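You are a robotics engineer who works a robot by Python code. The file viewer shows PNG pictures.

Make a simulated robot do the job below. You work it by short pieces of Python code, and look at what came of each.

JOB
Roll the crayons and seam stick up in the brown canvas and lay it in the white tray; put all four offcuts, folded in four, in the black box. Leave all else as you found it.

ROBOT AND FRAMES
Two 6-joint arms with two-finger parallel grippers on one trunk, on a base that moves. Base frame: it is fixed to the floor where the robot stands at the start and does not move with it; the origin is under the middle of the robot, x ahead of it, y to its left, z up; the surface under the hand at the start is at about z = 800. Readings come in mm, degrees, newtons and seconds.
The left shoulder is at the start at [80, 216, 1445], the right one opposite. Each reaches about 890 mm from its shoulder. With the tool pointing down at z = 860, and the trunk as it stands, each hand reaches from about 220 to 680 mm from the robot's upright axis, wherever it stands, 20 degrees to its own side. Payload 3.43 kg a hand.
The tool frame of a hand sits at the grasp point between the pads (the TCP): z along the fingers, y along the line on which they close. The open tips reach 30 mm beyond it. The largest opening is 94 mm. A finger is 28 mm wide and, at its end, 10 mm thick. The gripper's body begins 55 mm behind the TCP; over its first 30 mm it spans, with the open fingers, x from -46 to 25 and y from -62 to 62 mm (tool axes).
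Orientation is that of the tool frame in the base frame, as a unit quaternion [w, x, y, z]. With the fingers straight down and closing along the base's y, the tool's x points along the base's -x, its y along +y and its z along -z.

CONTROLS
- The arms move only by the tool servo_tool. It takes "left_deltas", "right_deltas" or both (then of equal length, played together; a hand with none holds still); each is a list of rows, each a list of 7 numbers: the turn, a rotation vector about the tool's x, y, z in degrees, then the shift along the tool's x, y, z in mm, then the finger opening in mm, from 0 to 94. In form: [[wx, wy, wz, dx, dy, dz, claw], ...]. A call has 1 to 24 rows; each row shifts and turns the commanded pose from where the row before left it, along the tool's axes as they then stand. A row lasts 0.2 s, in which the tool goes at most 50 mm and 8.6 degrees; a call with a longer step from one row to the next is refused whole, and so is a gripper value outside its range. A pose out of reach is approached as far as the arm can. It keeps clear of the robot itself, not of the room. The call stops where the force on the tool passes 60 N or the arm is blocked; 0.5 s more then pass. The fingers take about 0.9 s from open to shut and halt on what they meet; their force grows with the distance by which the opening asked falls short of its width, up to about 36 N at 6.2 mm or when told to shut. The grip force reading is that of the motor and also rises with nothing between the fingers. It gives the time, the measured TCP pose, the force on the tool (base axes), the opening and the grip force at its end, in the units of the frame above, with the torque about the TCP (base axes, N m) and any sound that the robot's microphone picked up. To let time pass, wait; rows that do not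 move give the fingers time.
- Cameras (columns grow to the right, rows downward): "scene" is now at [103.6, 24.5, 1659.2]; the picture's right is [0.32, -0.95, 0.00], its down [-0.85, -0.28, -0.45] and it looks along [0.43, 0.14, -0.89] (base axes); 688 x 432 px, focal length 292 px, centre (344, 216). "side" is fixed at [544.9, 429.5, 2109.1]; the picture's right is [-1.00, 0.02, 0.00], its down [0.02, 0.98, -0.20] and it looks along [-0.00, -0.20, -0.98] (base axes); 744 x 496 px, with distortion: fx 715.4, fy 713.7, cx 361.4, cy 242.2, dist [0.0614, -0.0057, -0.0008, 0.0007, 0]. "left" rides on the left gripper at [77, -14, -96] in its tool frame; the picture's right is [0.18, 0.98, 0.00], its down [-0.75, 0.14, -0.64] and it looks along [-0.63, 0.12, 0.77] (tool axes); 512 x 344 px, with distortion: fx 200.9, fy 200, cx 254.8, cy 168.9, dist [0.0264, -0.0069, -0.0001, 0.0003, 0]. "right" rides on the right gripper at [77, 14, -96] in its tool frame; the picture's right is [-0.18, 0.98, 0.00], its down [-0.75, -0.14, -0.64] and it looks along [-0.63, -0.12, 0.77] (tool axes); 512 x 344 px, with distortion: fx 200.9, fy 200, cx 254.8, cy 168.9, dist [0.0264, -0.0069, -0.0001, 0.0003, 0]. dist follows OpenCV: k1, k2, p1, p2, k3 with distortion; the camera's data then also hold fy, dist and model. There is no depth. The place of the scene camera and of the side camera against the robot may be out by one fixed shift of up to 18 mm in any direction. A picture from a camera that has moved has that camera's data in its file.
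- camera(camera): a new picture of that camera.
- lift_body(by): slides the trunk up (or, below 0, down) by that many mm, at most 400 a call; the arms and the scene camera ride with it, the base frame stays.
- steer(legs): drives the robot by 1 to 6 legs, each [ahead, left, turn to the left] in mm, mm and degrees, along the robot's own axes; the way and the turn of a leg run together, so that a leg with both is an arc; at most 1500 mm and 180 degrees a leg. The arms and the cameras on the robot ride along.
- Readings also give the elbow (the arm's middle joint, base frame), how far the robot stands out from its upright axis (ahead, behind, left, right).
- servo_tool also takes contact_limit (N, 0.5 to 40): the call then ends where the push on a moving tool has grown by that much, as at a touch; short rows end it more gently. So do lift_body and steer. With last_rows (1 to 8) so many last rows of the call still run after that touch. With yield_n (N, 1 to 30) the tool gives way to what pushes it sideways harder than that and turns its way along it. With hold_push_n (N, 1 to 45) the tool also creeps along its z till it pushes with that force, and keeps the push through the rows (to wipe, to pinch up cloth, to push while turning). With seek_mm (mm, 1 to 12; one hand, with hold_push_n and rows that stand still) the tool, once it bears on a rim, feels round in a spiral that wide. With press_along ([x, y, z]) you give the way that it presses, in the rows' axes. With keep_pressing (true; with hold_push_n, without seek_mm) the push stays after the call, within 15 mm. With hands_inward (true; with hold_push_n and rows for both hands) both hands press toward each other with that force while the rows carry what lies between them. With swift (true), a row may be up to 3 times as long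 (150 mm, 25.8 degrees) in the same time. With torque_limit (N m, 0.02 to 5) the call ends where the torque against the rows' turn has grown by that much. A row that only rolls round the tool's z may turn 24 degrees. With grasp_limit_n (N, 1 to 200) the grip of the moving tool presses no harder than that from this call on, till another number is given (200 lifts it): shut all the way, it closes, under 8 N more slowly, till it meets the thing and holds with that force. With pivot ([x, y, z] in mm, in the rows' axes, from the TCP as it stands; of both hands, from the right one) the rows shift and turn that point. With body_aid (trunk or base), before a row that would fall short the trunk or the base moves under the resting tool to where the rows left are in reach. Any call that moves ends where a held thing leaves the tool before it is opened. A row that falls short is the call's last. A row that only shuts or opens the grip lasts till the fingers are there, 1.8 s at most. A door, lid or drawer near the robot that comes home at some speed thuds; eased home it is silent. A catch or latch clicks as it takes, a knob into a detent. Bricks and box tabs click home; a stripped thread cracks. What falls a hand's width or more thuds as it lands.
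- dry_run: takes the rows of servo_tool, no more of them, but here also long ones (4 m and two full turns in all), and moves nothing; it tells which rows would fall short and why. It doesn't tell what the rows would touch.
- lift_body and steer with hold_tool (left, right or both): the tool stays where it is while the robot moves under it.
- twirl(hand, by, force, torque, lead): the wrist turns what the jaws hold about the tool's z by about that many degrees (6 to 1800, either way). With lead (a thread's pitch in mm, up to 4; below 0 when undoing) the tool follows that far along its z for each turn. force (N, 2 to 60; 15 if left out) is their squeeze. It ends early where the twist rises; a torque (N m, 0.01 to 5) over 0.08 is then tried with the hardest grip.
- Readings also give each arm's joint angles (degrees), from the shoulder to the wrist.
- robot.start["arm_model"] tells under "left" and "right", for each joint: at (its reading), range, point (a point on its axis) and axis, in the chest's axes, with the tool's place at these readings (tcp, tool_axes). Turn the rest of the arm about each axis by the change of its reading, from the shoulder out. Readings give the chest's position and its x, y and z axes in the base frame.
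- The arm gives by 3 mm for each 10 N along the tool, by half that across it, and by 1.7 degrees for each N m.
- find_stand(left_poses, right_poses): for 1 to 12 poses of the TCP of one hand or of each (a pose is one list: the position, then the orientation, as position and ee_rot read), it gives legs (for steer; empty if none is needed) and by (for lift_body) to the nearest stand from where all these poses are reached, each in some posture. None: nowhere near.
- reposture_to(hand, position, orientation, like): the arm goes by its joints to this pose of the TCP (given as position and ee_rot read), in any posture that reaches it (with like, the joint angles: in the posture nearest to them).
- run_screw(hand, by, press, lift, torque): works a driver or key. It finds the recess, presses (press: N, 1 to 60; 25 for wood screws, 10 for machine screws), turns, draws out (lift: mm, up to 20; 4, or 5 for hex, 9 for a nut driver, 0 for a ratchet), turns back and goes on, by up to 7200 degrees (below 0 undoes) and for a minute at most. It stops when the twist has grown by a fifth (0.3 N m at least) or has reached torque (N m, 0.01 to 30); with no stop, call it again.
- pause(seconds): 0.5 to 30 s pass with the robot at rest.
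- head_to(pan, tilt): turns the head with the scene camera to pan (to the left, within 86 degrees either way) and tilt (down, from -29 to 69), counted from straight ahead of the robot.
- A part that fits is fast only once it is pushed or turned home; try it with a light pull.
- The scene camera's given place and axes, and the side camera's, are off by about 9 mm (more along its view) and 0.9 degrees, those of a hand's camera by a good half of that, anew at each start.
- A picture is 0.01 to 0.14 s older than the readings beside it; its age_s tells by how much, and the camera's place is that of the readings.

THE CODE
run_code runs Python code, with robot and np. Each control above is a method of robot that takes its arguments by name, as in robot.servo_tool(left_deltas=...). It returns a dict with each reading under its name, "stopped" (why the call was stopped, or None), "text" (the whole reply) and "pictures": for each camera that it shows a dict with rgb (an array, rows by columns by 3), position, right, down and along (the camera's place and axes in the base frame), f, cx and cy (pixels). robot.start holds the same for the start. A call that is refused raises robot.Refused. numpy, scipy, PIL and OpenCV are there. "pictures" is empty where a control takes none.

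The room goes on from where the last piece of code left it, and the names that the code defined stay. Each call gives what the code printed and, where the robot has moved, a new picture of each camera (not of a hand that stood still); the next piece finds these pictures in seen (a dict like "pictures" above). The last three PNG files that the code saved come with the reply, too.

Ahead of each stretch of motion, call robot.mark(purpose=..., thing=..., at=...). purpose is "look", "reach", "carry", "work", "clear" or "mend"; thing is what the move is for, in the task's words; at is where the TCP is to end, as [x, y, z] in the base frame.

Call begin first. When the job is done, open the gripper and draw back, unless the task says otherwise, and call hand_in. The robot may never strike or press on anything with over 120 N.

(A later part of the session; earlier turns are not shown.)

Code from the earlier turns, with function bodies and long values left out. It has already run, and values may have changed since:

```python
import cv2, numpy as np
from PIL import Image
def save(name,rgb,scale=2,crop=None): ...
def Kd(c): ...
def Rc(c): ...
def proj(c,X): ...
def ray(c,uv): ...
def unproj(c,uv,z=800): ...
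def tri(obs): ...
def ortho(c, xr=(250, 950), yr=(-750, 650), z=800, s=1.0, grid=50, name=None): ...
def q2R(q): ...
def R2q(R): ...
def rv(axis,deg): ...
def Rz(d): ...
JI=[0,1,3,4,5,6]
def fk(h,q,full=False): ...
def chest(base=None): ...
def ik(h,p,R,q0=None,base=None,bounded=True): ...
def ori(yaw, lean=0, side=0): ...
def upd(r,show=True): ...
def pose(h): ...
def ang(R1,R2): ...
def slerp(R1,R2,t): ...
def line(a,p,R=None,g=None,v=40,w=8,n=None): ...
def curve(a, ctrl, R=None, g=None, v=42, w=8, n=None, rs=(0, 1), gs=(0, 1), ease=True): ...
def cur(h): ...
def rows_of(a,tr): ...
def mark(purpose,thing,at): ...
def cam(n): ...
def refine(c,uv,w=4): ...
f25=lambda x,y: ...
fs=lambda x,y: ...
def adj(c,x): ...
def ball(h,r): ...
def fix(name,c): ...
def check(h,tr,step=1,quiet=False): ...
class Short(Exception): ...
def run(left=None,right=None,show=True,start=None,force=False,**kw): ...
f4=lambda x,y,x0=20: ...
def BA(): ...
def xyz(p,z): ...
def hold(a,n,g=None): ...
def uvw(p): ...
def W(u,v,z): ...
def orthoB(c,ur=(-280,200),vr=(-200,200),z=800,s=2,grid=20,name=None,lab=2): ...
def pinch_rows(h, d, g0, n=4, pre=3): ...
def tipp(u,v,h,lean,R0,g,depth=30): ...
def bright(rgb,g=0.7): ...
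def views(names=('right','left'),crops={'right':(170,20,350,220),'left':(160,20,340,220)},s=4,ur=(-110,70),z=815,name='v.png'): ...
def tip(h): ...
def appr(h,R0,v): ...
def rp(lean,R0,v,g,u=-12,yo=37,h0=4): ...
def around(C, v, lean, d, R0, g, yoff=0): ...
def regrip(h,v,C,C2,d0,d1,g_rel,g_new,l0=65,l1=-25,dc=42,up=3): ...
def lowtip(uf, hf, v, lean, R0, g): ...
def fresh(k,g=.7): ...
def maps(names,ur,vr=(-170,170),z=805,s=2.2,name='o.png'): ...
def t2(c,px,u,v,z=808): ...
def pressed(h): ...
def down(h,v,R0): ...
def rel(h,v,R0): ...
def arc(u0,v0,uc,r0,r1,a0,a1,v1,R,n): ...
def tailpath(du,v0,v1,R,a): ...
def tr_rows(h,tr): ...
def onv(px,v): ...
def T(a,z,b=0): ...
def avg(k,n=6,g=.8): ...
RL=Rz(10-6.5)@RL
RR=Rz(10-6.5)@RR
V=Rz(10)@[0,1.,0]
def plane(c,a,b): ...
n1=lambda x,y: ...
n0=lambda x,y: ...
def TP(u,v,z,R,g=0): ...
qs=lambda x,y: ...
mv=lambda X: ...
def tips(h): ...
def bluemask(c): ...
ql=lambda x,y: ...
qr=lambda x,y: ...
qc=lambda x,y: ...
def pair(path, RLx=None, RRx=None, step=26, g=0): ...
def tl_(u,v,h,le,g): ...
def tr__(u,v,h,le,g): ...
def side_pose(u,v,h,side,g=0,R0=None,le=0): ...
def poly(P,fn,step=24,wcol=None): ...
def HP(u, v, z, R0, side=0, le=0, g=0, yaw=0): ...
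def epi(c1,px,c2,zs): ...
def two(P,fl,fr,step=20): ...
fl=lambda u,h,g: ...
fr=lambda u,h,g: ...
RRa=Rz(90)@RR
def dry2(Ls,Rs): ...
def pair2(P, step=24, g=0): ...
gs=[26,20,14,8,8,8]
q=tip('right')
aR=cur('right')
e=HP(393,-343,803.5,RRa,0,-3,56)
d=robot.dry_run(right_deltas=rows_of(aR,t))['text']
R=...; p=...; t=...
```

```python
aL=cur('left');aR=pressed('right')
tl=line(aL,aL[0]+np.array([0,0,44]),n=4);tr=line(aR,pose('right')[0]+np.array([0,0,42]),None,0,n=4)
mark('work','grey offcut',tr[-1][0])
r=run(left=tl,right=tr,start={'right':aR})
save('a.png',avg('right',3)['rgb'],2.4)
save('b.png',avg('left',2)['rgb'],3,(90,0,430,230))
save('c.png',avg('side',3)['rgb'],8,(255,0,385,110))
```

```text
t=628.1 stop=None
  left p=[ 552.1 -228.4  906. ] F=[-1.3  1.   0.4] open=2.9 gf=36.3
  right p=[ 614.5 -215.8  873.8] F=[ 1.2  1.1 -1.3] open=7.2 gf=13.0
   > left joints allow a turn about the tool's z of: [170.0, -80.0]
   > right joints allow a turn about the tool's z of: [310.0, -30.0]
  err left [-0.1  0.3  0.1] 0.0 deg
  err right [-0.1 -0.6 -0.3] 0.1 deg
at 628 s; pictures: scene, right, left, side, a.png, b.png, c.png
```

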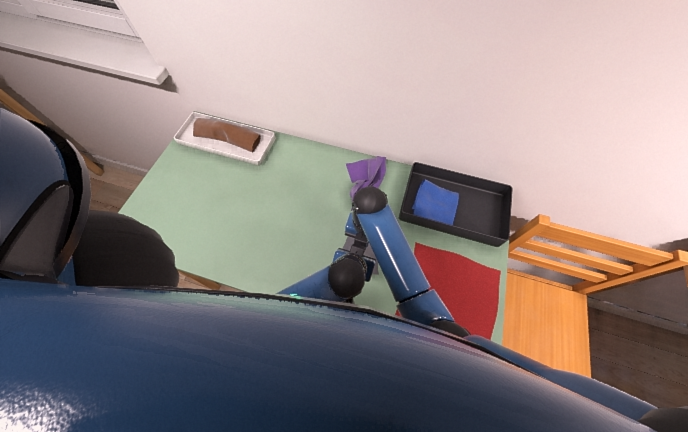

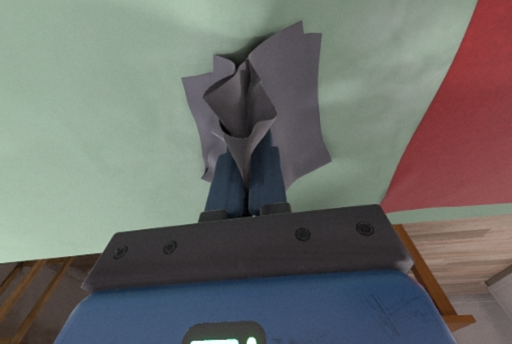

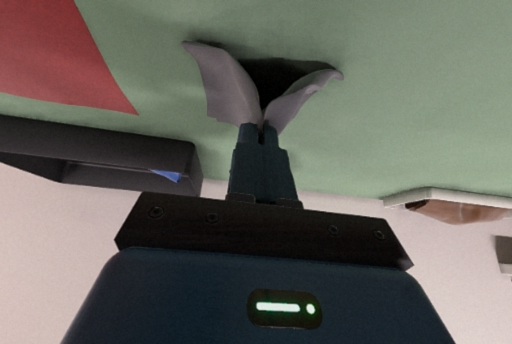

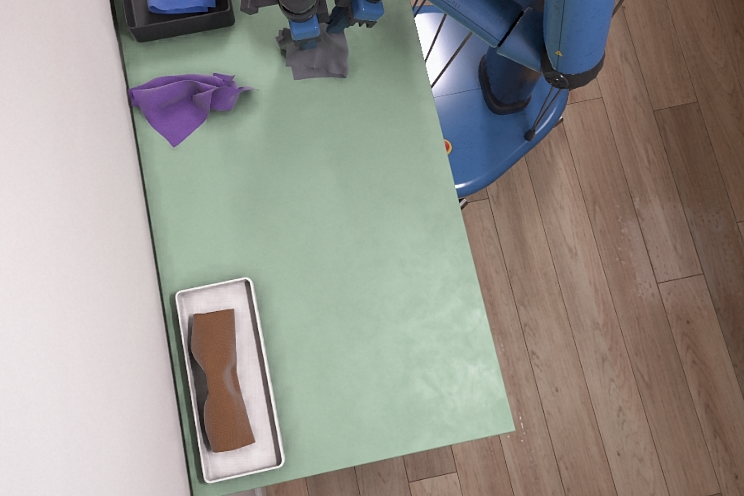

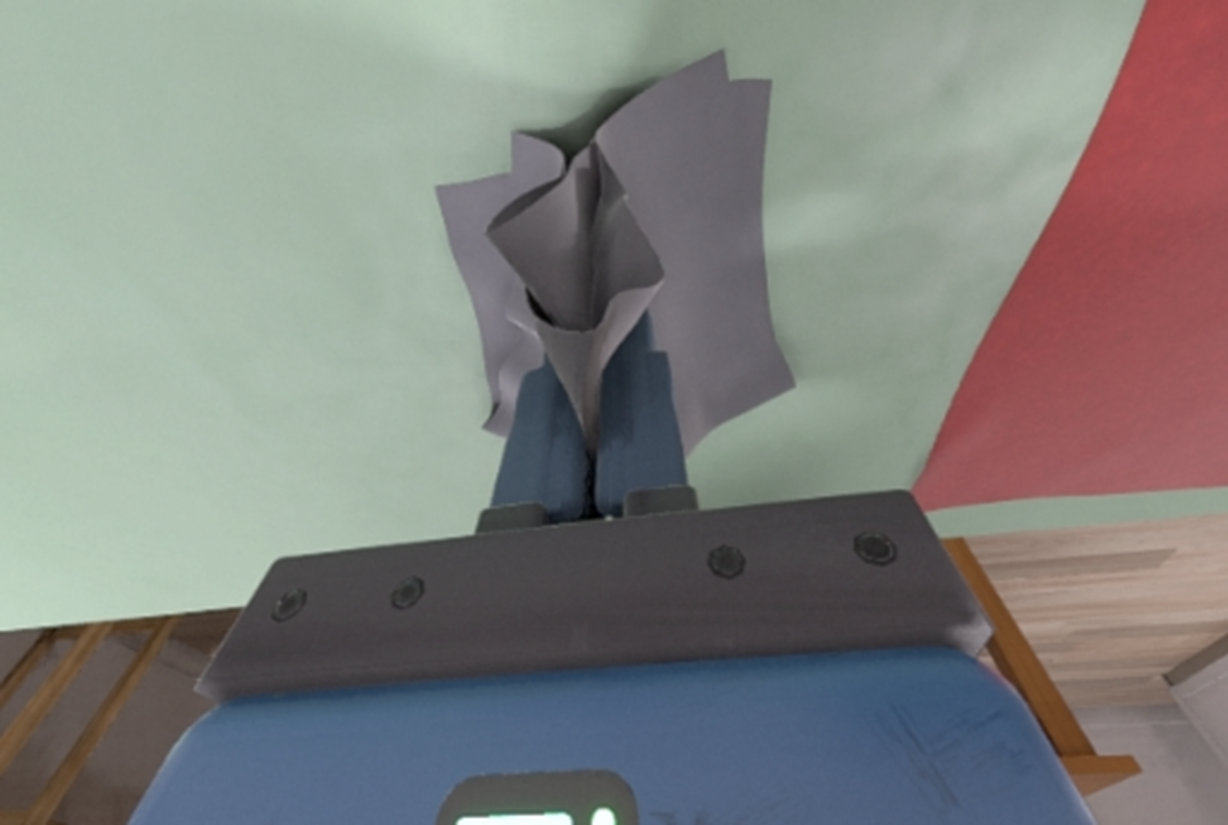

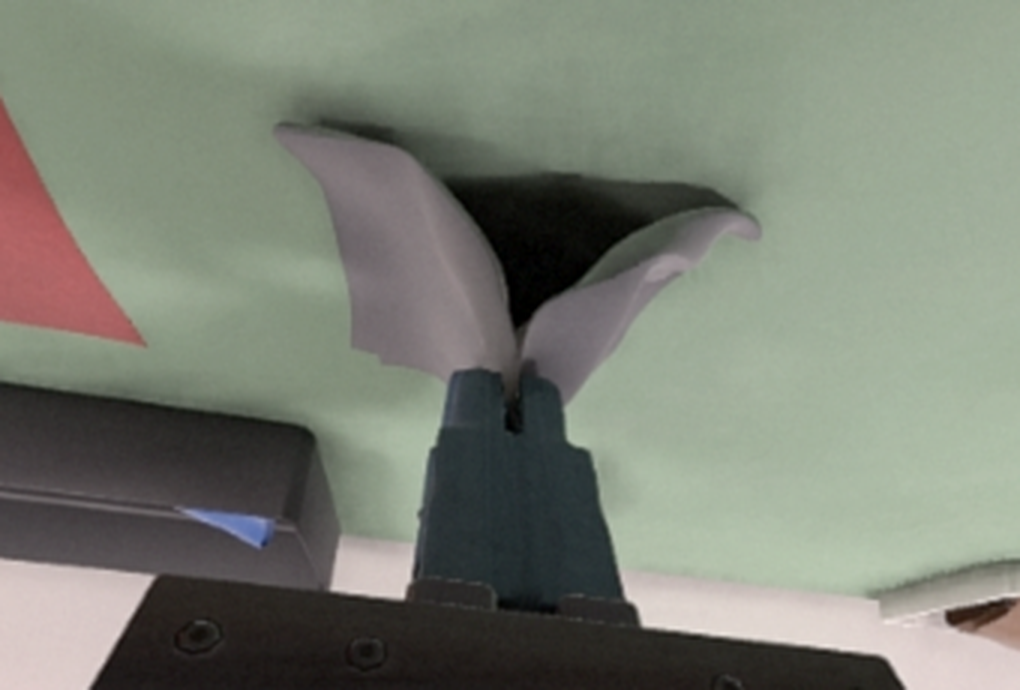

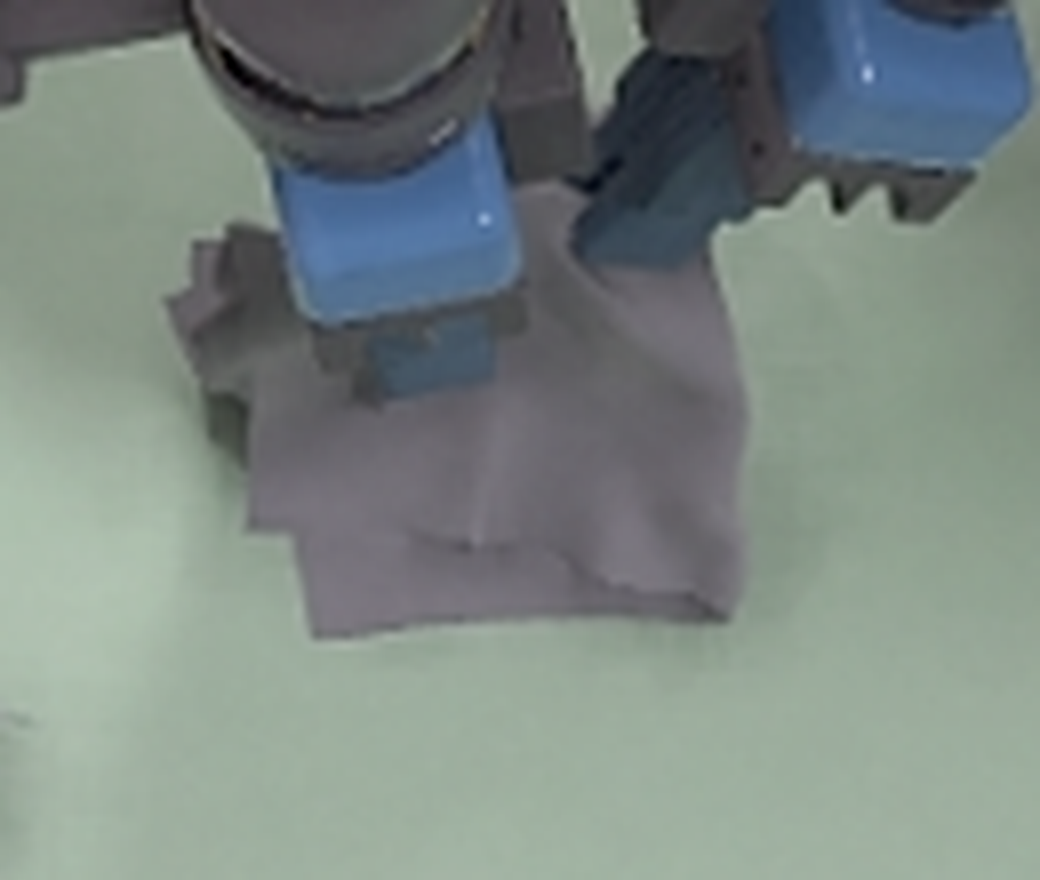

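```python
aL=cur('left');aR=cur('right')
tl=hold(aL,3,22)+line((aL[0],aL[1],22),aL[0]-40*aL[1][:,2],None,22,n=2)
eL=HP(330,-215,905,Rz(45)@RL,0,18,32)
tl+=curve(tl[-1],[W(300,-290,930),eL[0]],eL[1],32,n=7)
P=[(393,-343,844,90,-3),(397,-345,880,90,0),(425,-385,925,78,10),(520,-520,950,40,22),(640,-640,950,8,28),(690,-666,925,0,30)]
def PP(u,v,z,y,le): return HP(u,v,z,Rz(y)@RR,0,le,0)
P=np.array(P,float);d=np.maximum(np.linalg.norm(np.diff(P[:,:3],axis=0),axis=1)/34,(np.abs(np.diff(P[:,3]))+np.abs(np.diff(P[:,4])))/8.5);L=np.r_[0,np.cumsum(d)]
n=int(np.ceil(L[-1]))+1
tr=hold(aR,6,0)+[PP(*[np.interp(s_,L,P[:,j]) for j in range(5)]) for s_ in np.arange(1,n+1)/n*L[-1]]
e1=check('left',tl);e2=check('right',tr)
q=ik('right',tr[-1][0],tr[-1][1],[5,20,0,90,0,-80,-95])[0]
for (u,z,le) in [(700,875,30),(670,840,33),(635,816,35)]:
    e=PP(u,-668,z,0,le);q2,er=ik('right',e[0],e[1],q);print(u,z,q2[JI],round(er,1))
print(robot.dry_run(left_deltas=rows_of(aL,tl))['text']);print(robot.dry_run(right_deltas=rows_of(aR,tr[6:]))['text'],len(tr))
```

```text
check left n 12 err 0.0 jump 15 end [ -7.4 -27.4 131.4  -2.2 -86.2 -38. ] J6min -86 J4min 120
check right n 24 err 0.0 jump 8 end [  5.1  23.5  76.7   2.6 -70.3 -95.2] J6min -104 J4min 77
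700 875 [  5.2  25.7  64.3   2.9 -60.1 -95.8] 0.0
670 840 [  5.6  19.   67.    3.7 -53.2 -96.8] 0.0
635 816 [  6.2  12.5  71.2   4.6 -48.9 -98. ] 0.0
every row is in reach
every row is in reach 24
at 628 s; pictures: scene, side
```

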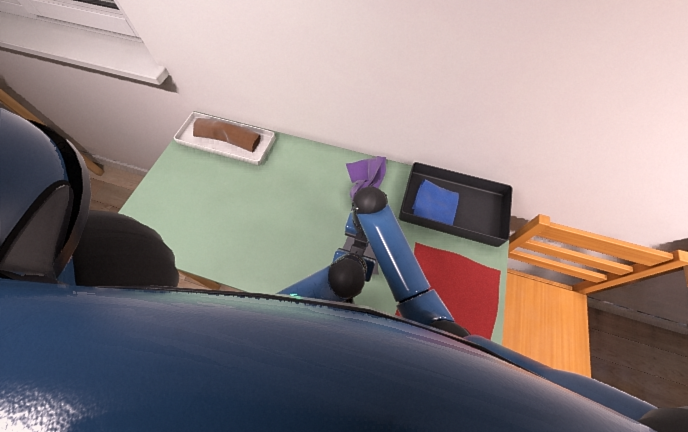

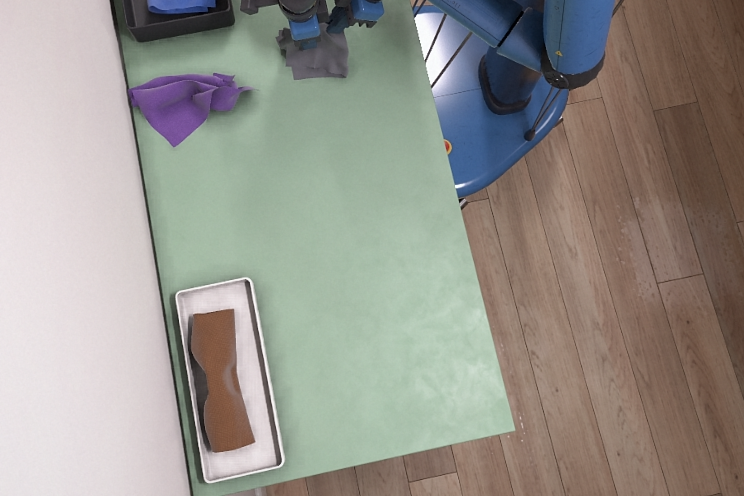

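```python
mark('carry','grey offcut',tr[-1][0])
r=run(left=tl,right=tr)
print(tip('right'))
save('a.png',avg('right',3,.6)['rgb'],2.4)
save('b.png',avg('scene',4,.6)['rgb'],6,(385,120,565,270))
```

```text
t=633.9 stop=None
  left p=[ 520.6 -101.9  933.1] F=[-0.6  1.8  1.9] open=31.0 gf=0.1
  right p=[ 947.7 -485.6  950.1] F=[-0.4  0.1 -0.6] open=7.2 gf=13.3
   > left joints allow a turn about the tool's z of: [130.0, -210.0]
   > right joints allow a turn about the tool's z of: [260.0, -70.0]
  err left [ 0.4  0.1 -0.4] 0.4 deg
  err right [ 0.3 -0.9 -0.9] 0.4 deg
[ 690. -667.  124.]
at 635 s; pictures: scene, right, left, side, a.png, b.png
```

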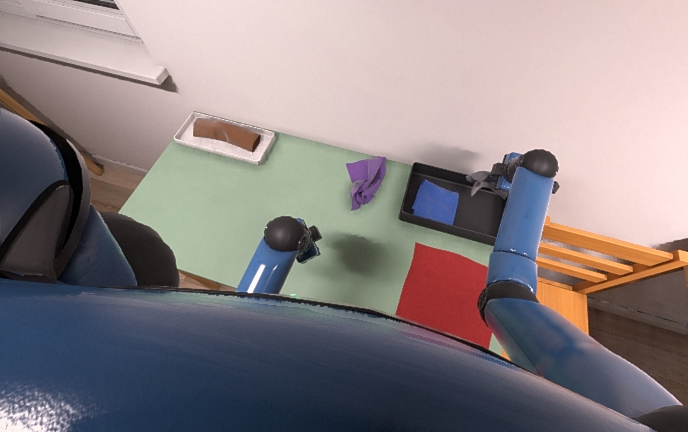

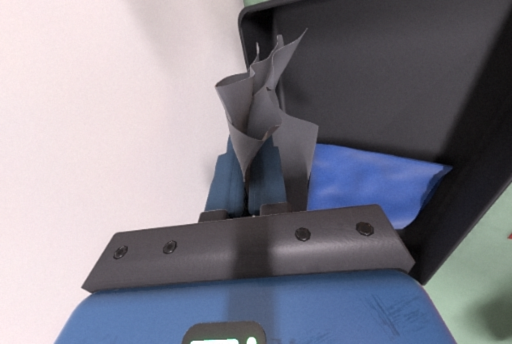

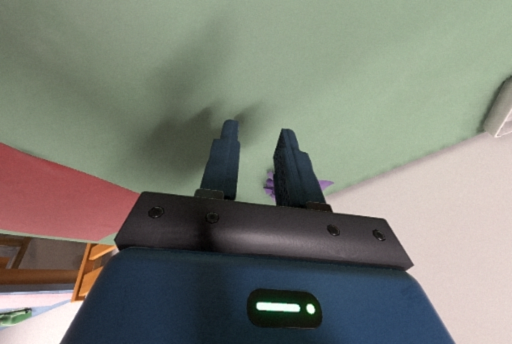

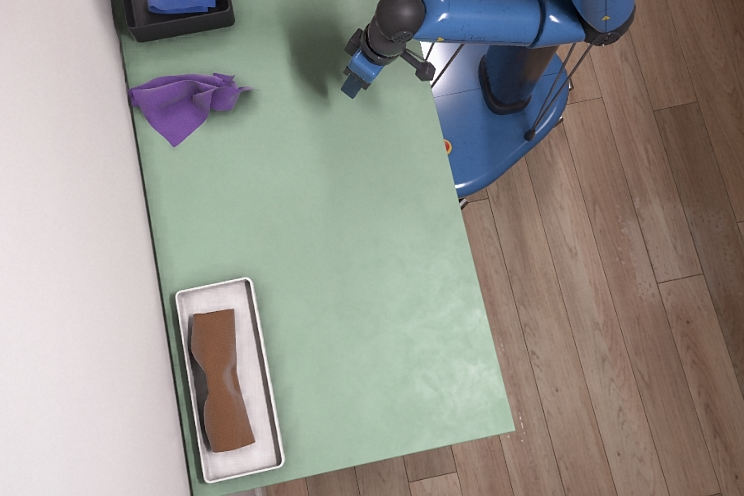

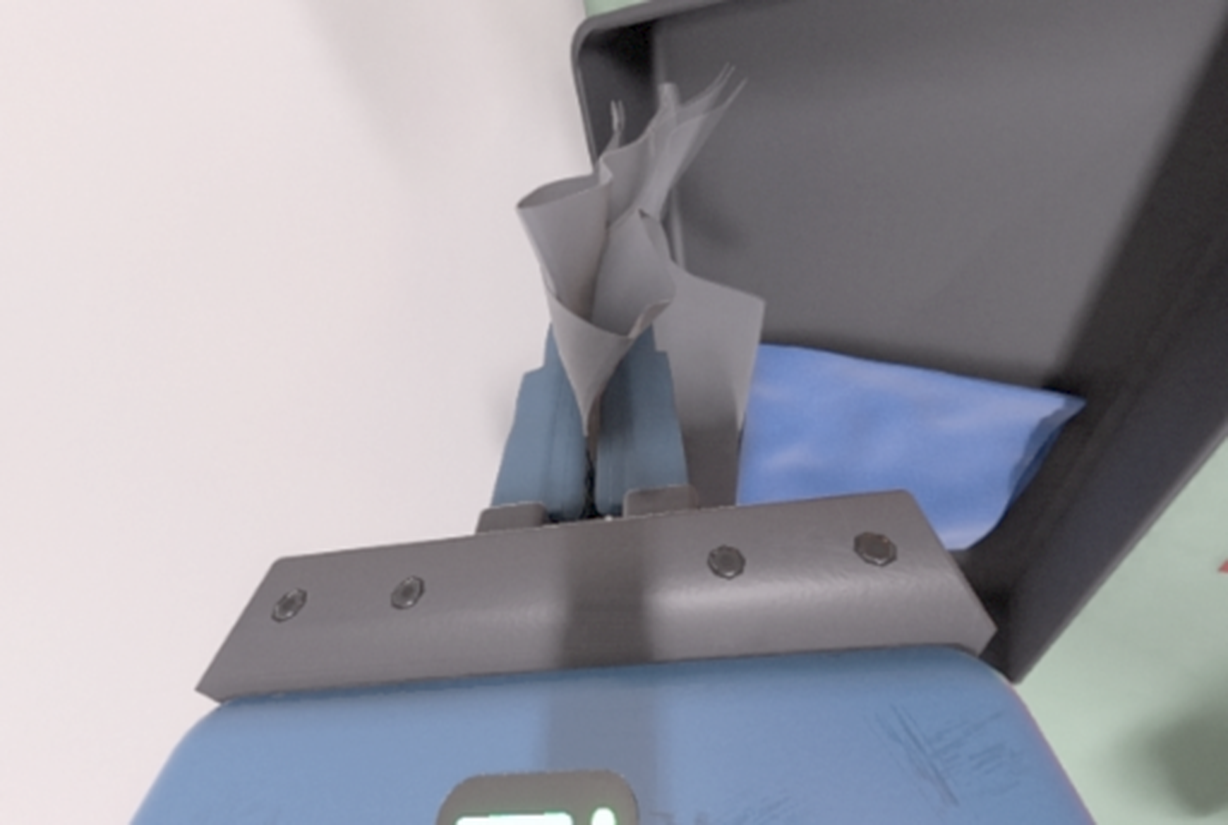

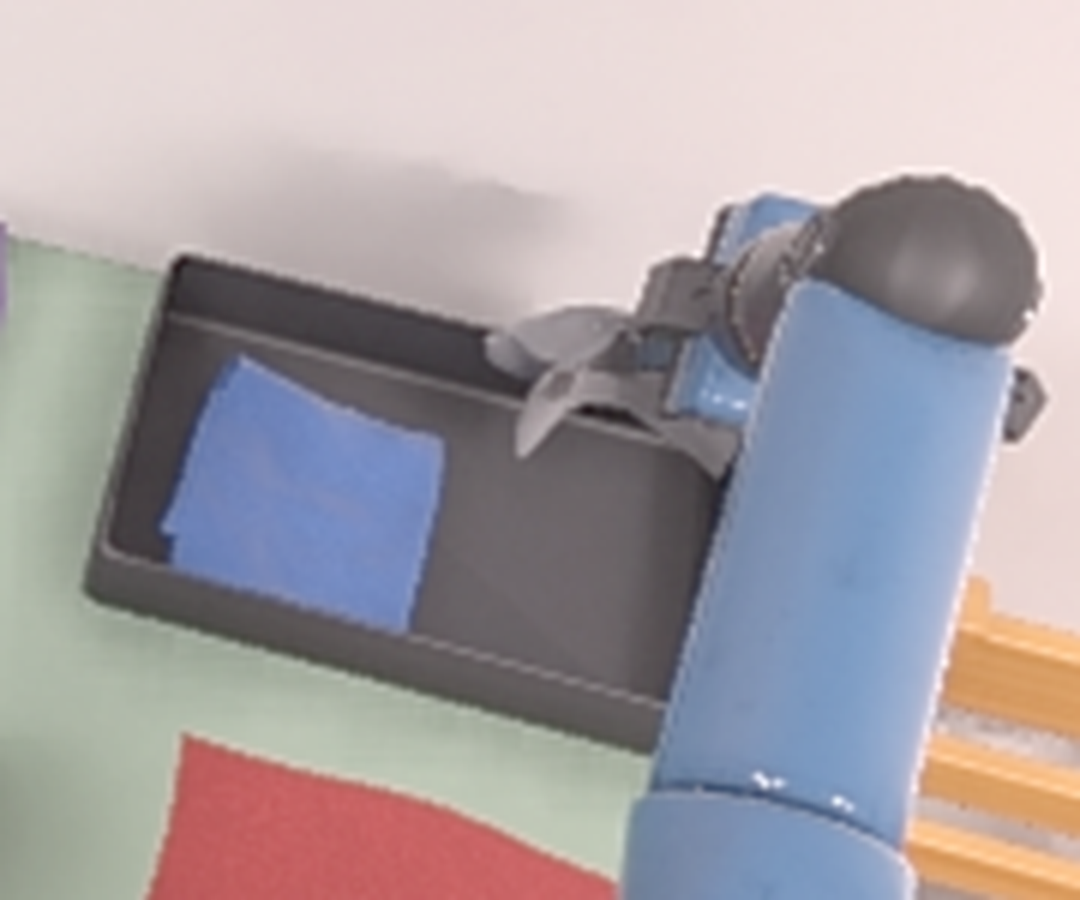

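```python
cs={k:avg(k,2,.6) for k in ['scene','right']}
X,e=tri([(cs['scene'],np.array((472,196.))),(cs['right'],np.array((318.3,125.4)))]);print('CR',uvw(X)[0],e)
X,e=tri([(cs['scene'],np.array((505.5,199.5))),(cs['right'],np.array((308,31)))]);print('TR',uvw(X)[0],e)
for nm,k,px in [('CL','scene',(466.5,177)),('TL','right',(257,42)),('BL','right',(278,35)),('TR','right',(308,31))]:
    print(nm,[np.round(uvw(unproj(cs[k],[px],z)[0])[0]) for z in (850,865,880)])
```

```text
CR [ 665.2 -635.6  835.3] [array([-0. , -0.1]), array([ 0.2, -0.1])]
TR [ 663.8 -725.3  865.3] [array([-0.2, -0.5]), array([ 1.9, -1.9])]
CL [array([ 722., -606.,  850.]), array([ 709., -602.,  865.]), array([ 697., -598.,  880.])]
TL [array([ 715., -720.,  850.]), array([ 706., -722.,  865.]), array([ 698., -724.,  880.])]
BL [array([ 695., -722.,  850.]), array([ 688., -725.,  865.]), array([ 681., -727.,  880.])]
TR [array([ 670., -722.,  850.]), array([ 665., -724.,  865.]), array([ 660., -726.,  880.])]
at 635 s; pictures: none, as the robot has not moved
```

```python
save('b.png',cs['scene']['rgb'],5,(480,170,688,300))
print([np.round(uvw(unproj(cs['scene'],[(549,222)],z)[0])[0]) for z in (800,850,900,950)])
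def QQ(u,v,h,le,s): return HP(u,v,804+h,RR,s,le,0)
P=[(690,-667,120,30,0),(692,-665,88,40,-4),(678,-665,70,42,-5),(655,-665,52,40,-5),(634,-665,30,35,-3),(620,-665,15,30,0)]
t=poly(P,QQ,step=13,wcol=[3,4])
e2=check('right',t);d=robot.dry_run(right_deltas=rows_of(cur('right'),t))['text'];print(d,len(t))
print([np.round(uvw(p+R@np.array([77,14,-96]))[0]) for p,R,g in t[::3]])
if e2<1 and 'short' not in d:
    mark('carry','grey offcut',t[-1][0])
    r=run(right=t,contact_limit=8)
    print(tip('right'))
    save('a.png',avg('right',3,.6)['rgb'],2.4)
    save('b.png',avg('scene',4,.6)['rgb'],6,(385,120,565,270))
```

```text
[array([ 669., -892.,  800.]), array([ 634., -862.,  850.]), array([ 599., -833.,  900.]), array([ 564., -803.,  950.])]
check right n 11 err 0.0 jump 7 end [  5.7  12.3  73.9   3.3 -56.4 -96.7] J6min -64 J4min 74
every row is in reach 11
[array([ 609., -746., 1007.]), array([ 588., -749.,  957.]), array([ 562., -749.,  936.]), array([ 548., -745.,  924.])]
t=640.5 stop=None
  left p=[ 520.7 -101.7  933.1] F=[-0.2  2.2  1.9] open=31.0 gf=0.1
  right p=[ 878.  -495.7  844.4] F=[-0.8 -1.1 -0.6] open=7.2 gf=13.1
   > right joints allow a turn about the tool's z of: [270.0, -70.0]
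  err right [-0.3  0.1 -0.6] 0.3 deg
[ 619.8 -664.9   18.5]
at 641 s; pictures: scene, right, side, a.png, b.png
```

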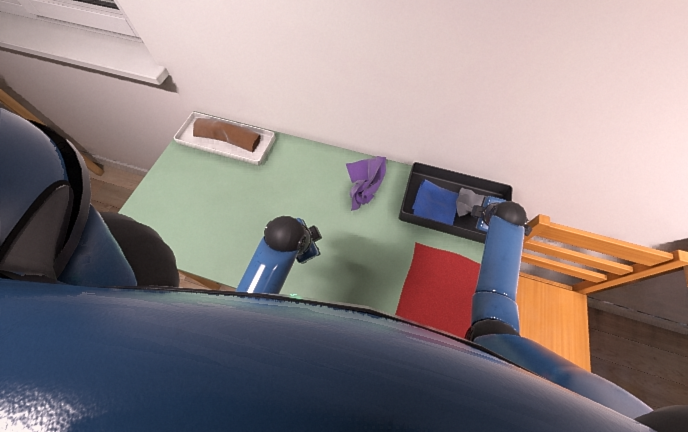

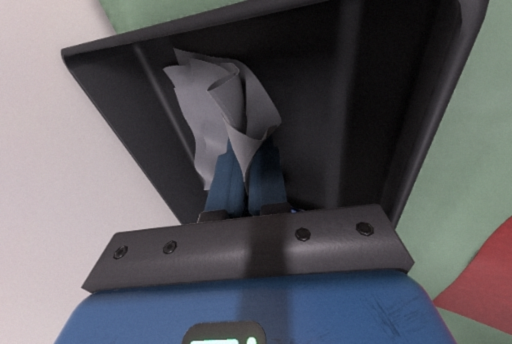

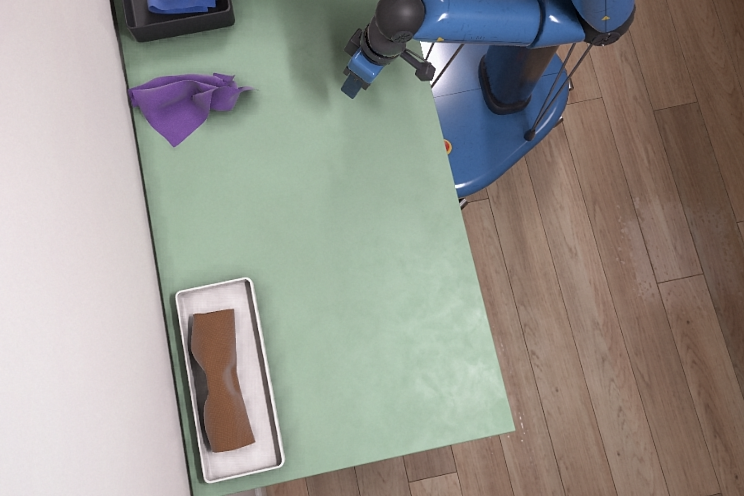

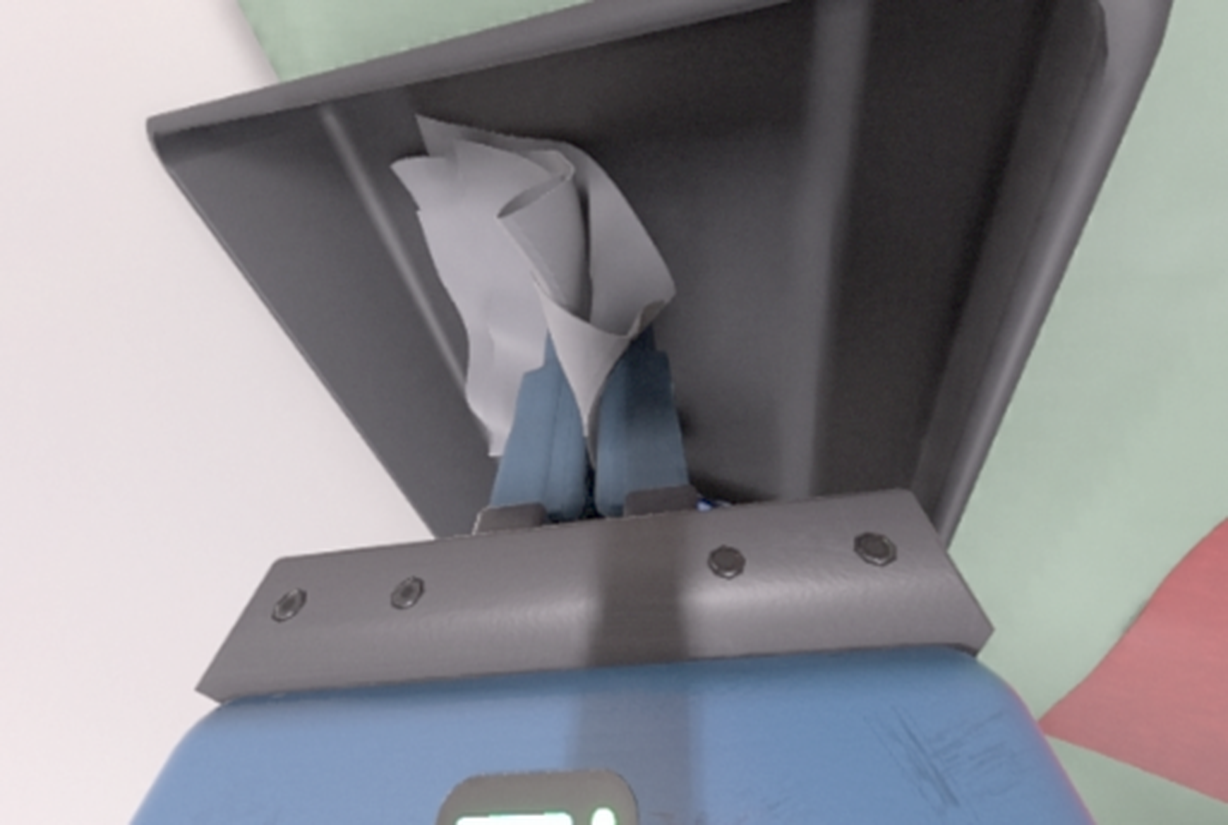

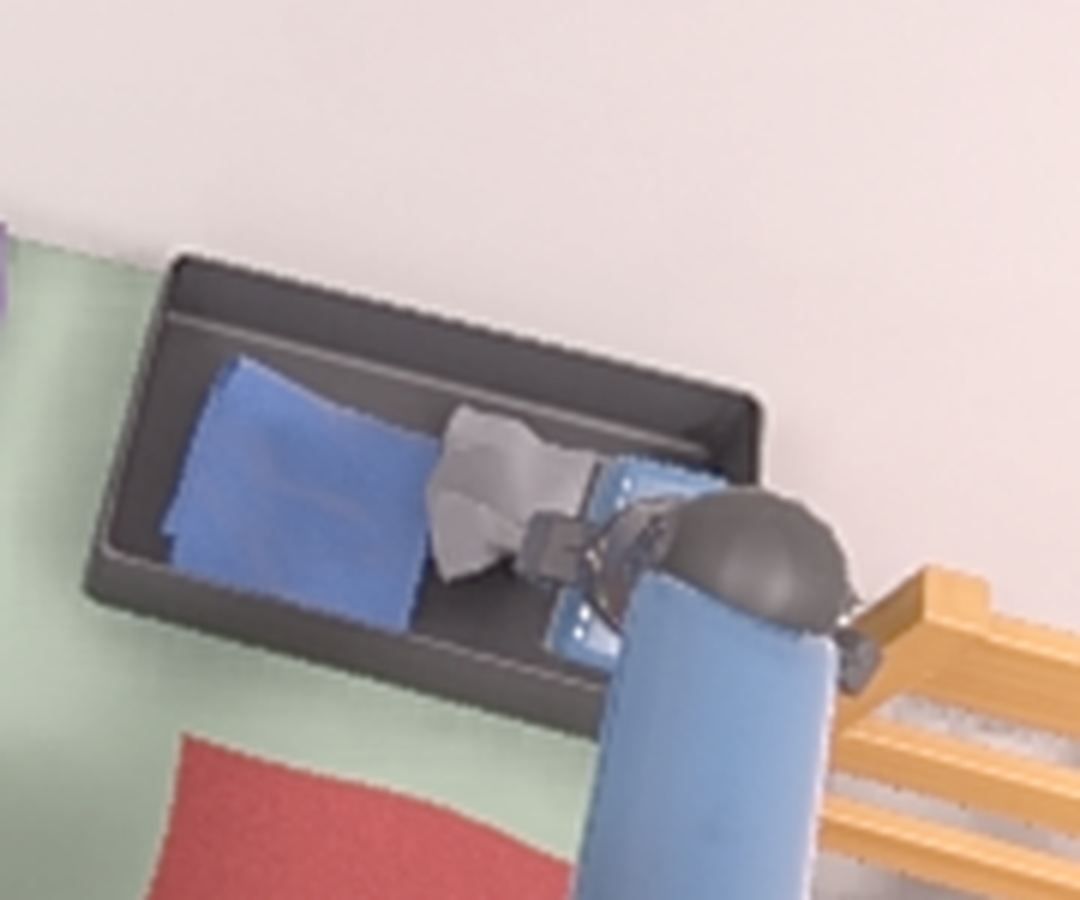

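```python
import inspect
print(tips('right'),tips('left'))
cs=avg('scene');cr=avg('right');cl=avg('left')
save('a.png',cs['rgb'],2);save('b.png',cr['rgb'],2);save('c.png',cl['rgb'],2)
```

```text
(array([ 892.9, -493.1,  818.5]), array([[ 0.2, -0.9,  0.5],
       [-1. , -0.1,  0.1],
       [ 0. , -0.5, -0.9]])) (array([ 529.8, -100.3,  904.5]), array([[-0.8,  0.5,  0.3],
       [ 0.6,  0.8,  0. ],
       [-0.2,  0.2, -1. ]]))
at 641 s; pictures: a.png, b.png, c.png
```

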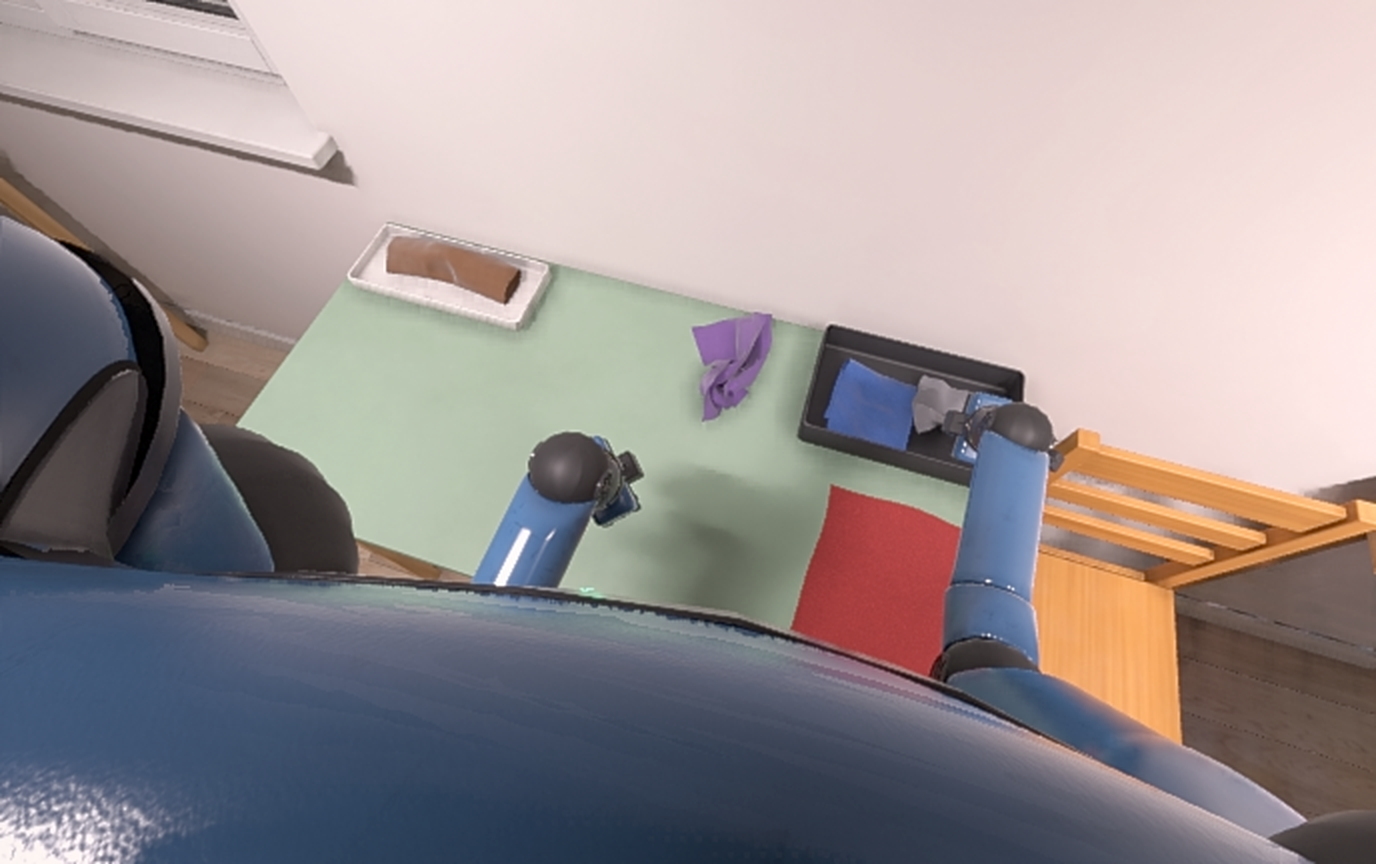

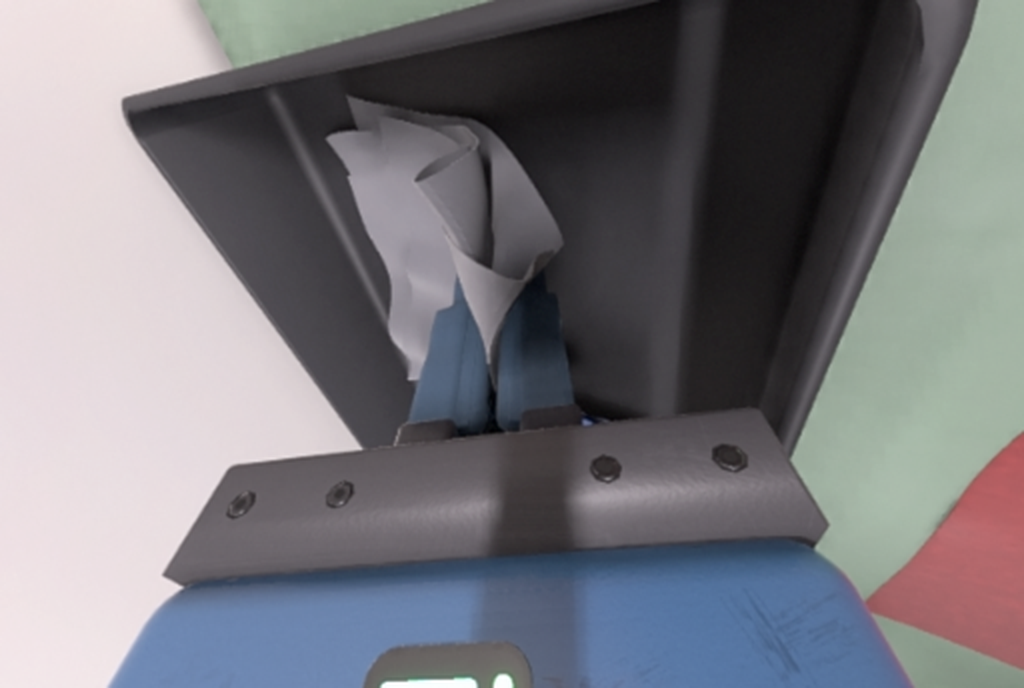

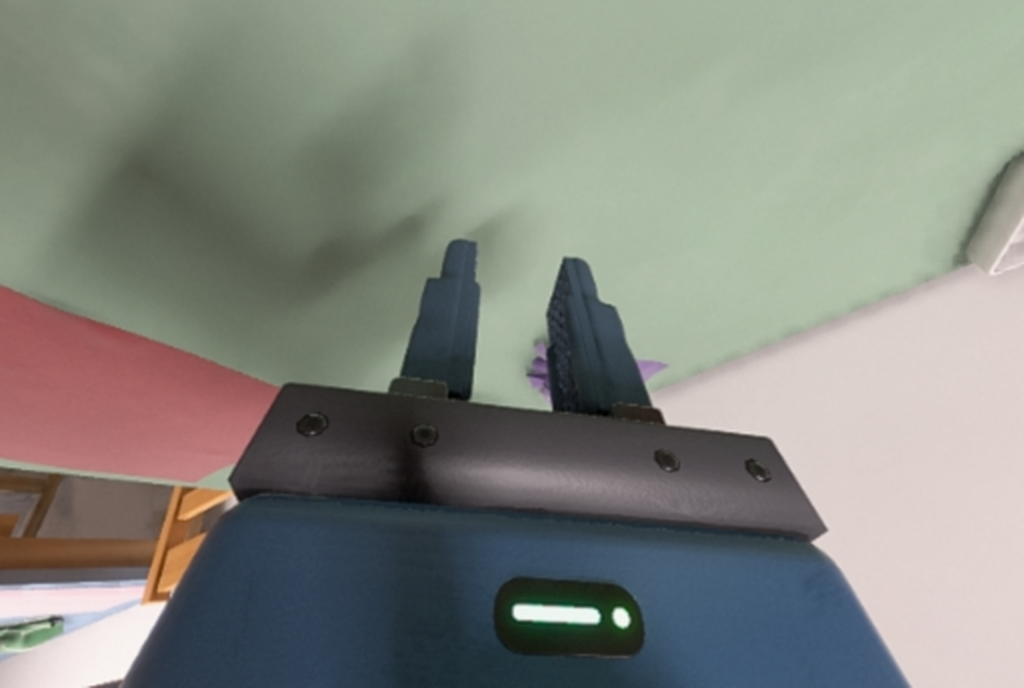

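```python
a=cur('right');print(tip('right'))
P=[(620,-665,14.5,30,0),(604,-665,26,30,0),(584,-665,44,30,0),(568,-665,70,28,0),(560,-665,110,22,0),(560,-660,140,15,0)]
t=poly(P,lambda u,v,h,le,s:HP(u,v,804+h,RR,s,le,22),step=16,wcol=[3])
tr=hold(a,4,22)+t
check('right',tr)
mark('clear','grey offcut',tr[-1][0])
run(right=tr)
cs=avg('scene');cr=avg('right')
save('a.png',cs['rgb'],5,(380,140,560,270));save('b.png',cr['rgb'],2)
```

```text
[ 619.8 -664.9   18.5]
check right n 14 err 0.0 jump 6 end [  5.1  12.9 100.    1.3 -98.  -94.6] J6min -98 J4min 74
t=644.3 stop=None
  left p=[ 520.8 -101.7  933. ] F=[-0.2  2.1  1.8] open=31.0 gf=0.1
  right p=[ 826.  -499.9  972.9] F=[ 0.4 -0.1 -1.1] open=22.2 gf=0.0
   > right joints allow a turn about the tool's z of: [260.0, -70.0]
  err right [ 0.5  0.2 -0.1] 0.3 deg
at 644 s; pictures: scene, right, side, a.png, b.png
```

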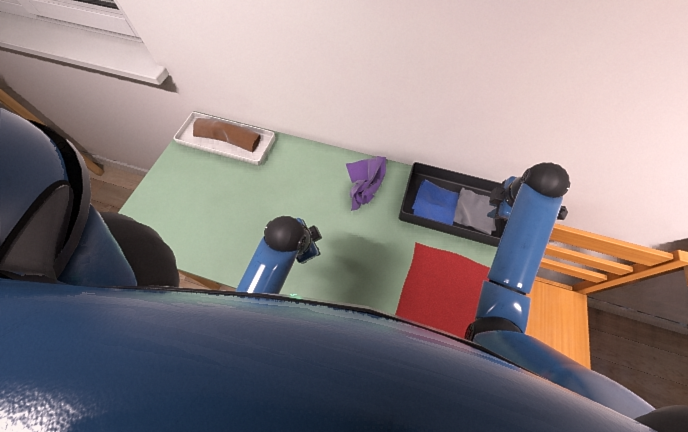

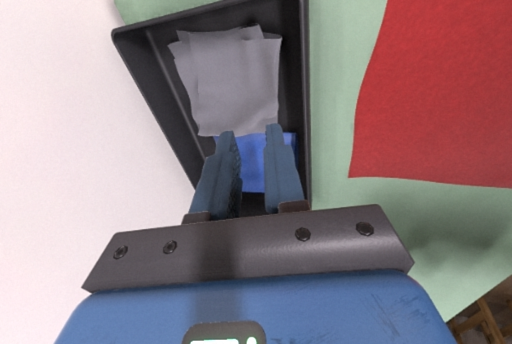

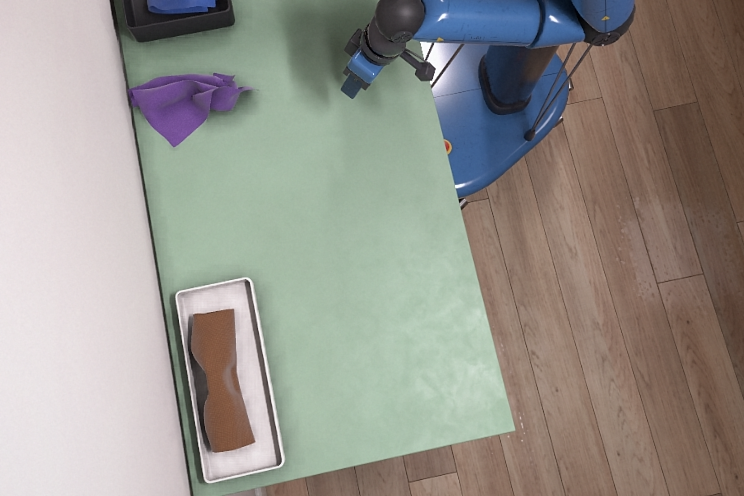

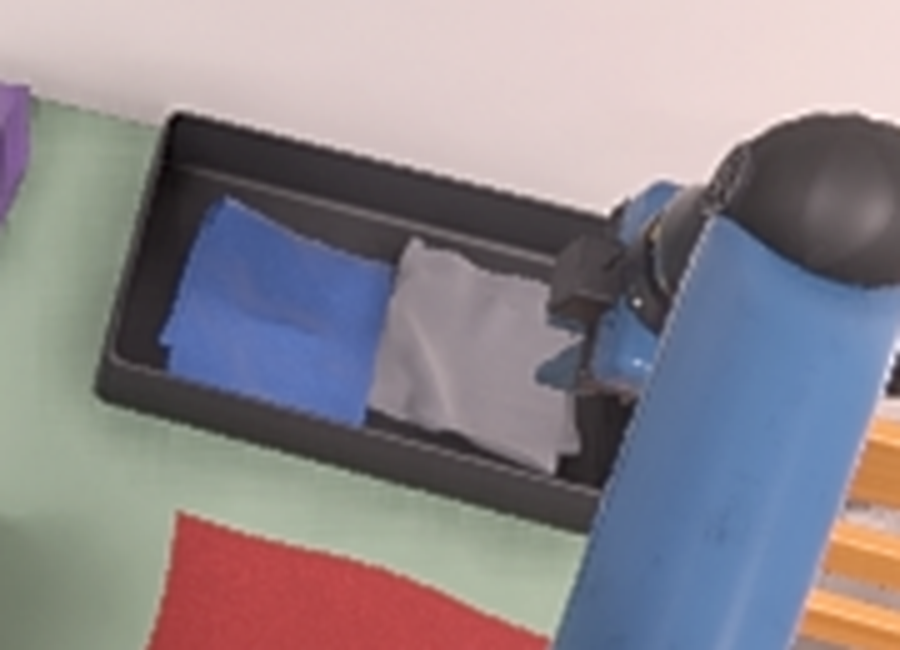

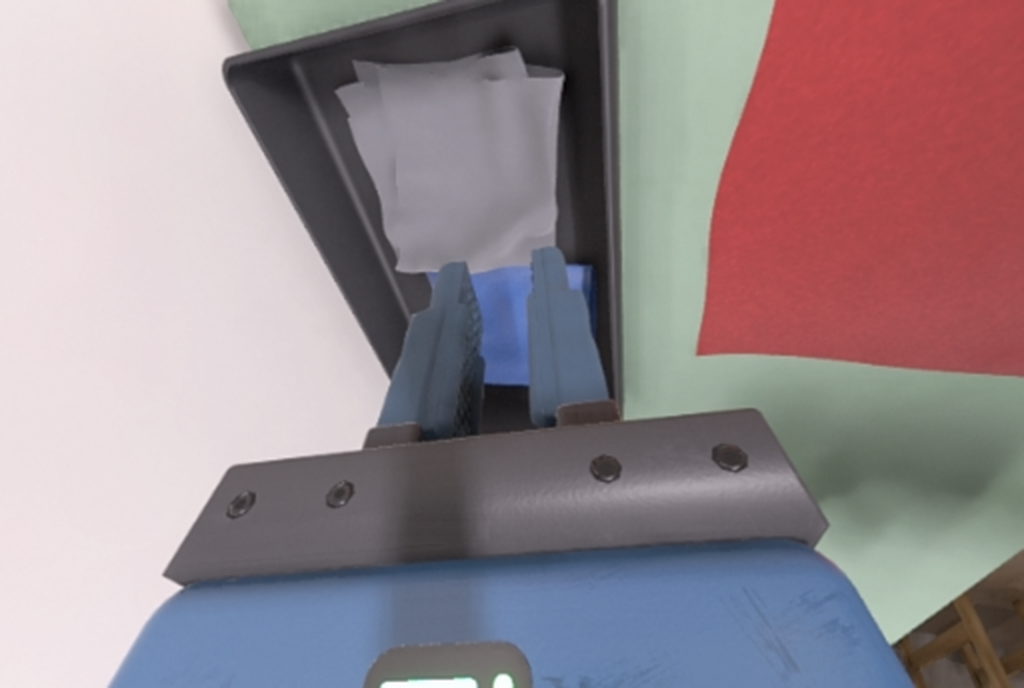

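```python
Image.fromarray(np.hstack([orthoB(c,(520,740),(-750,-560),z=810,s=3,grid=10,lab=4) for c in (cr,cs)])).save('a.png')
cl=avg('left')
Image.fromarray(np.hstack([orthoB(c,(160,520),(-790,-440),z=801,s=1.6,grid=20,lab=2) for c in (cr,cs,cl)])).save('b.png')
```

```text
at 644 s; pictures: a.png, b.png
```

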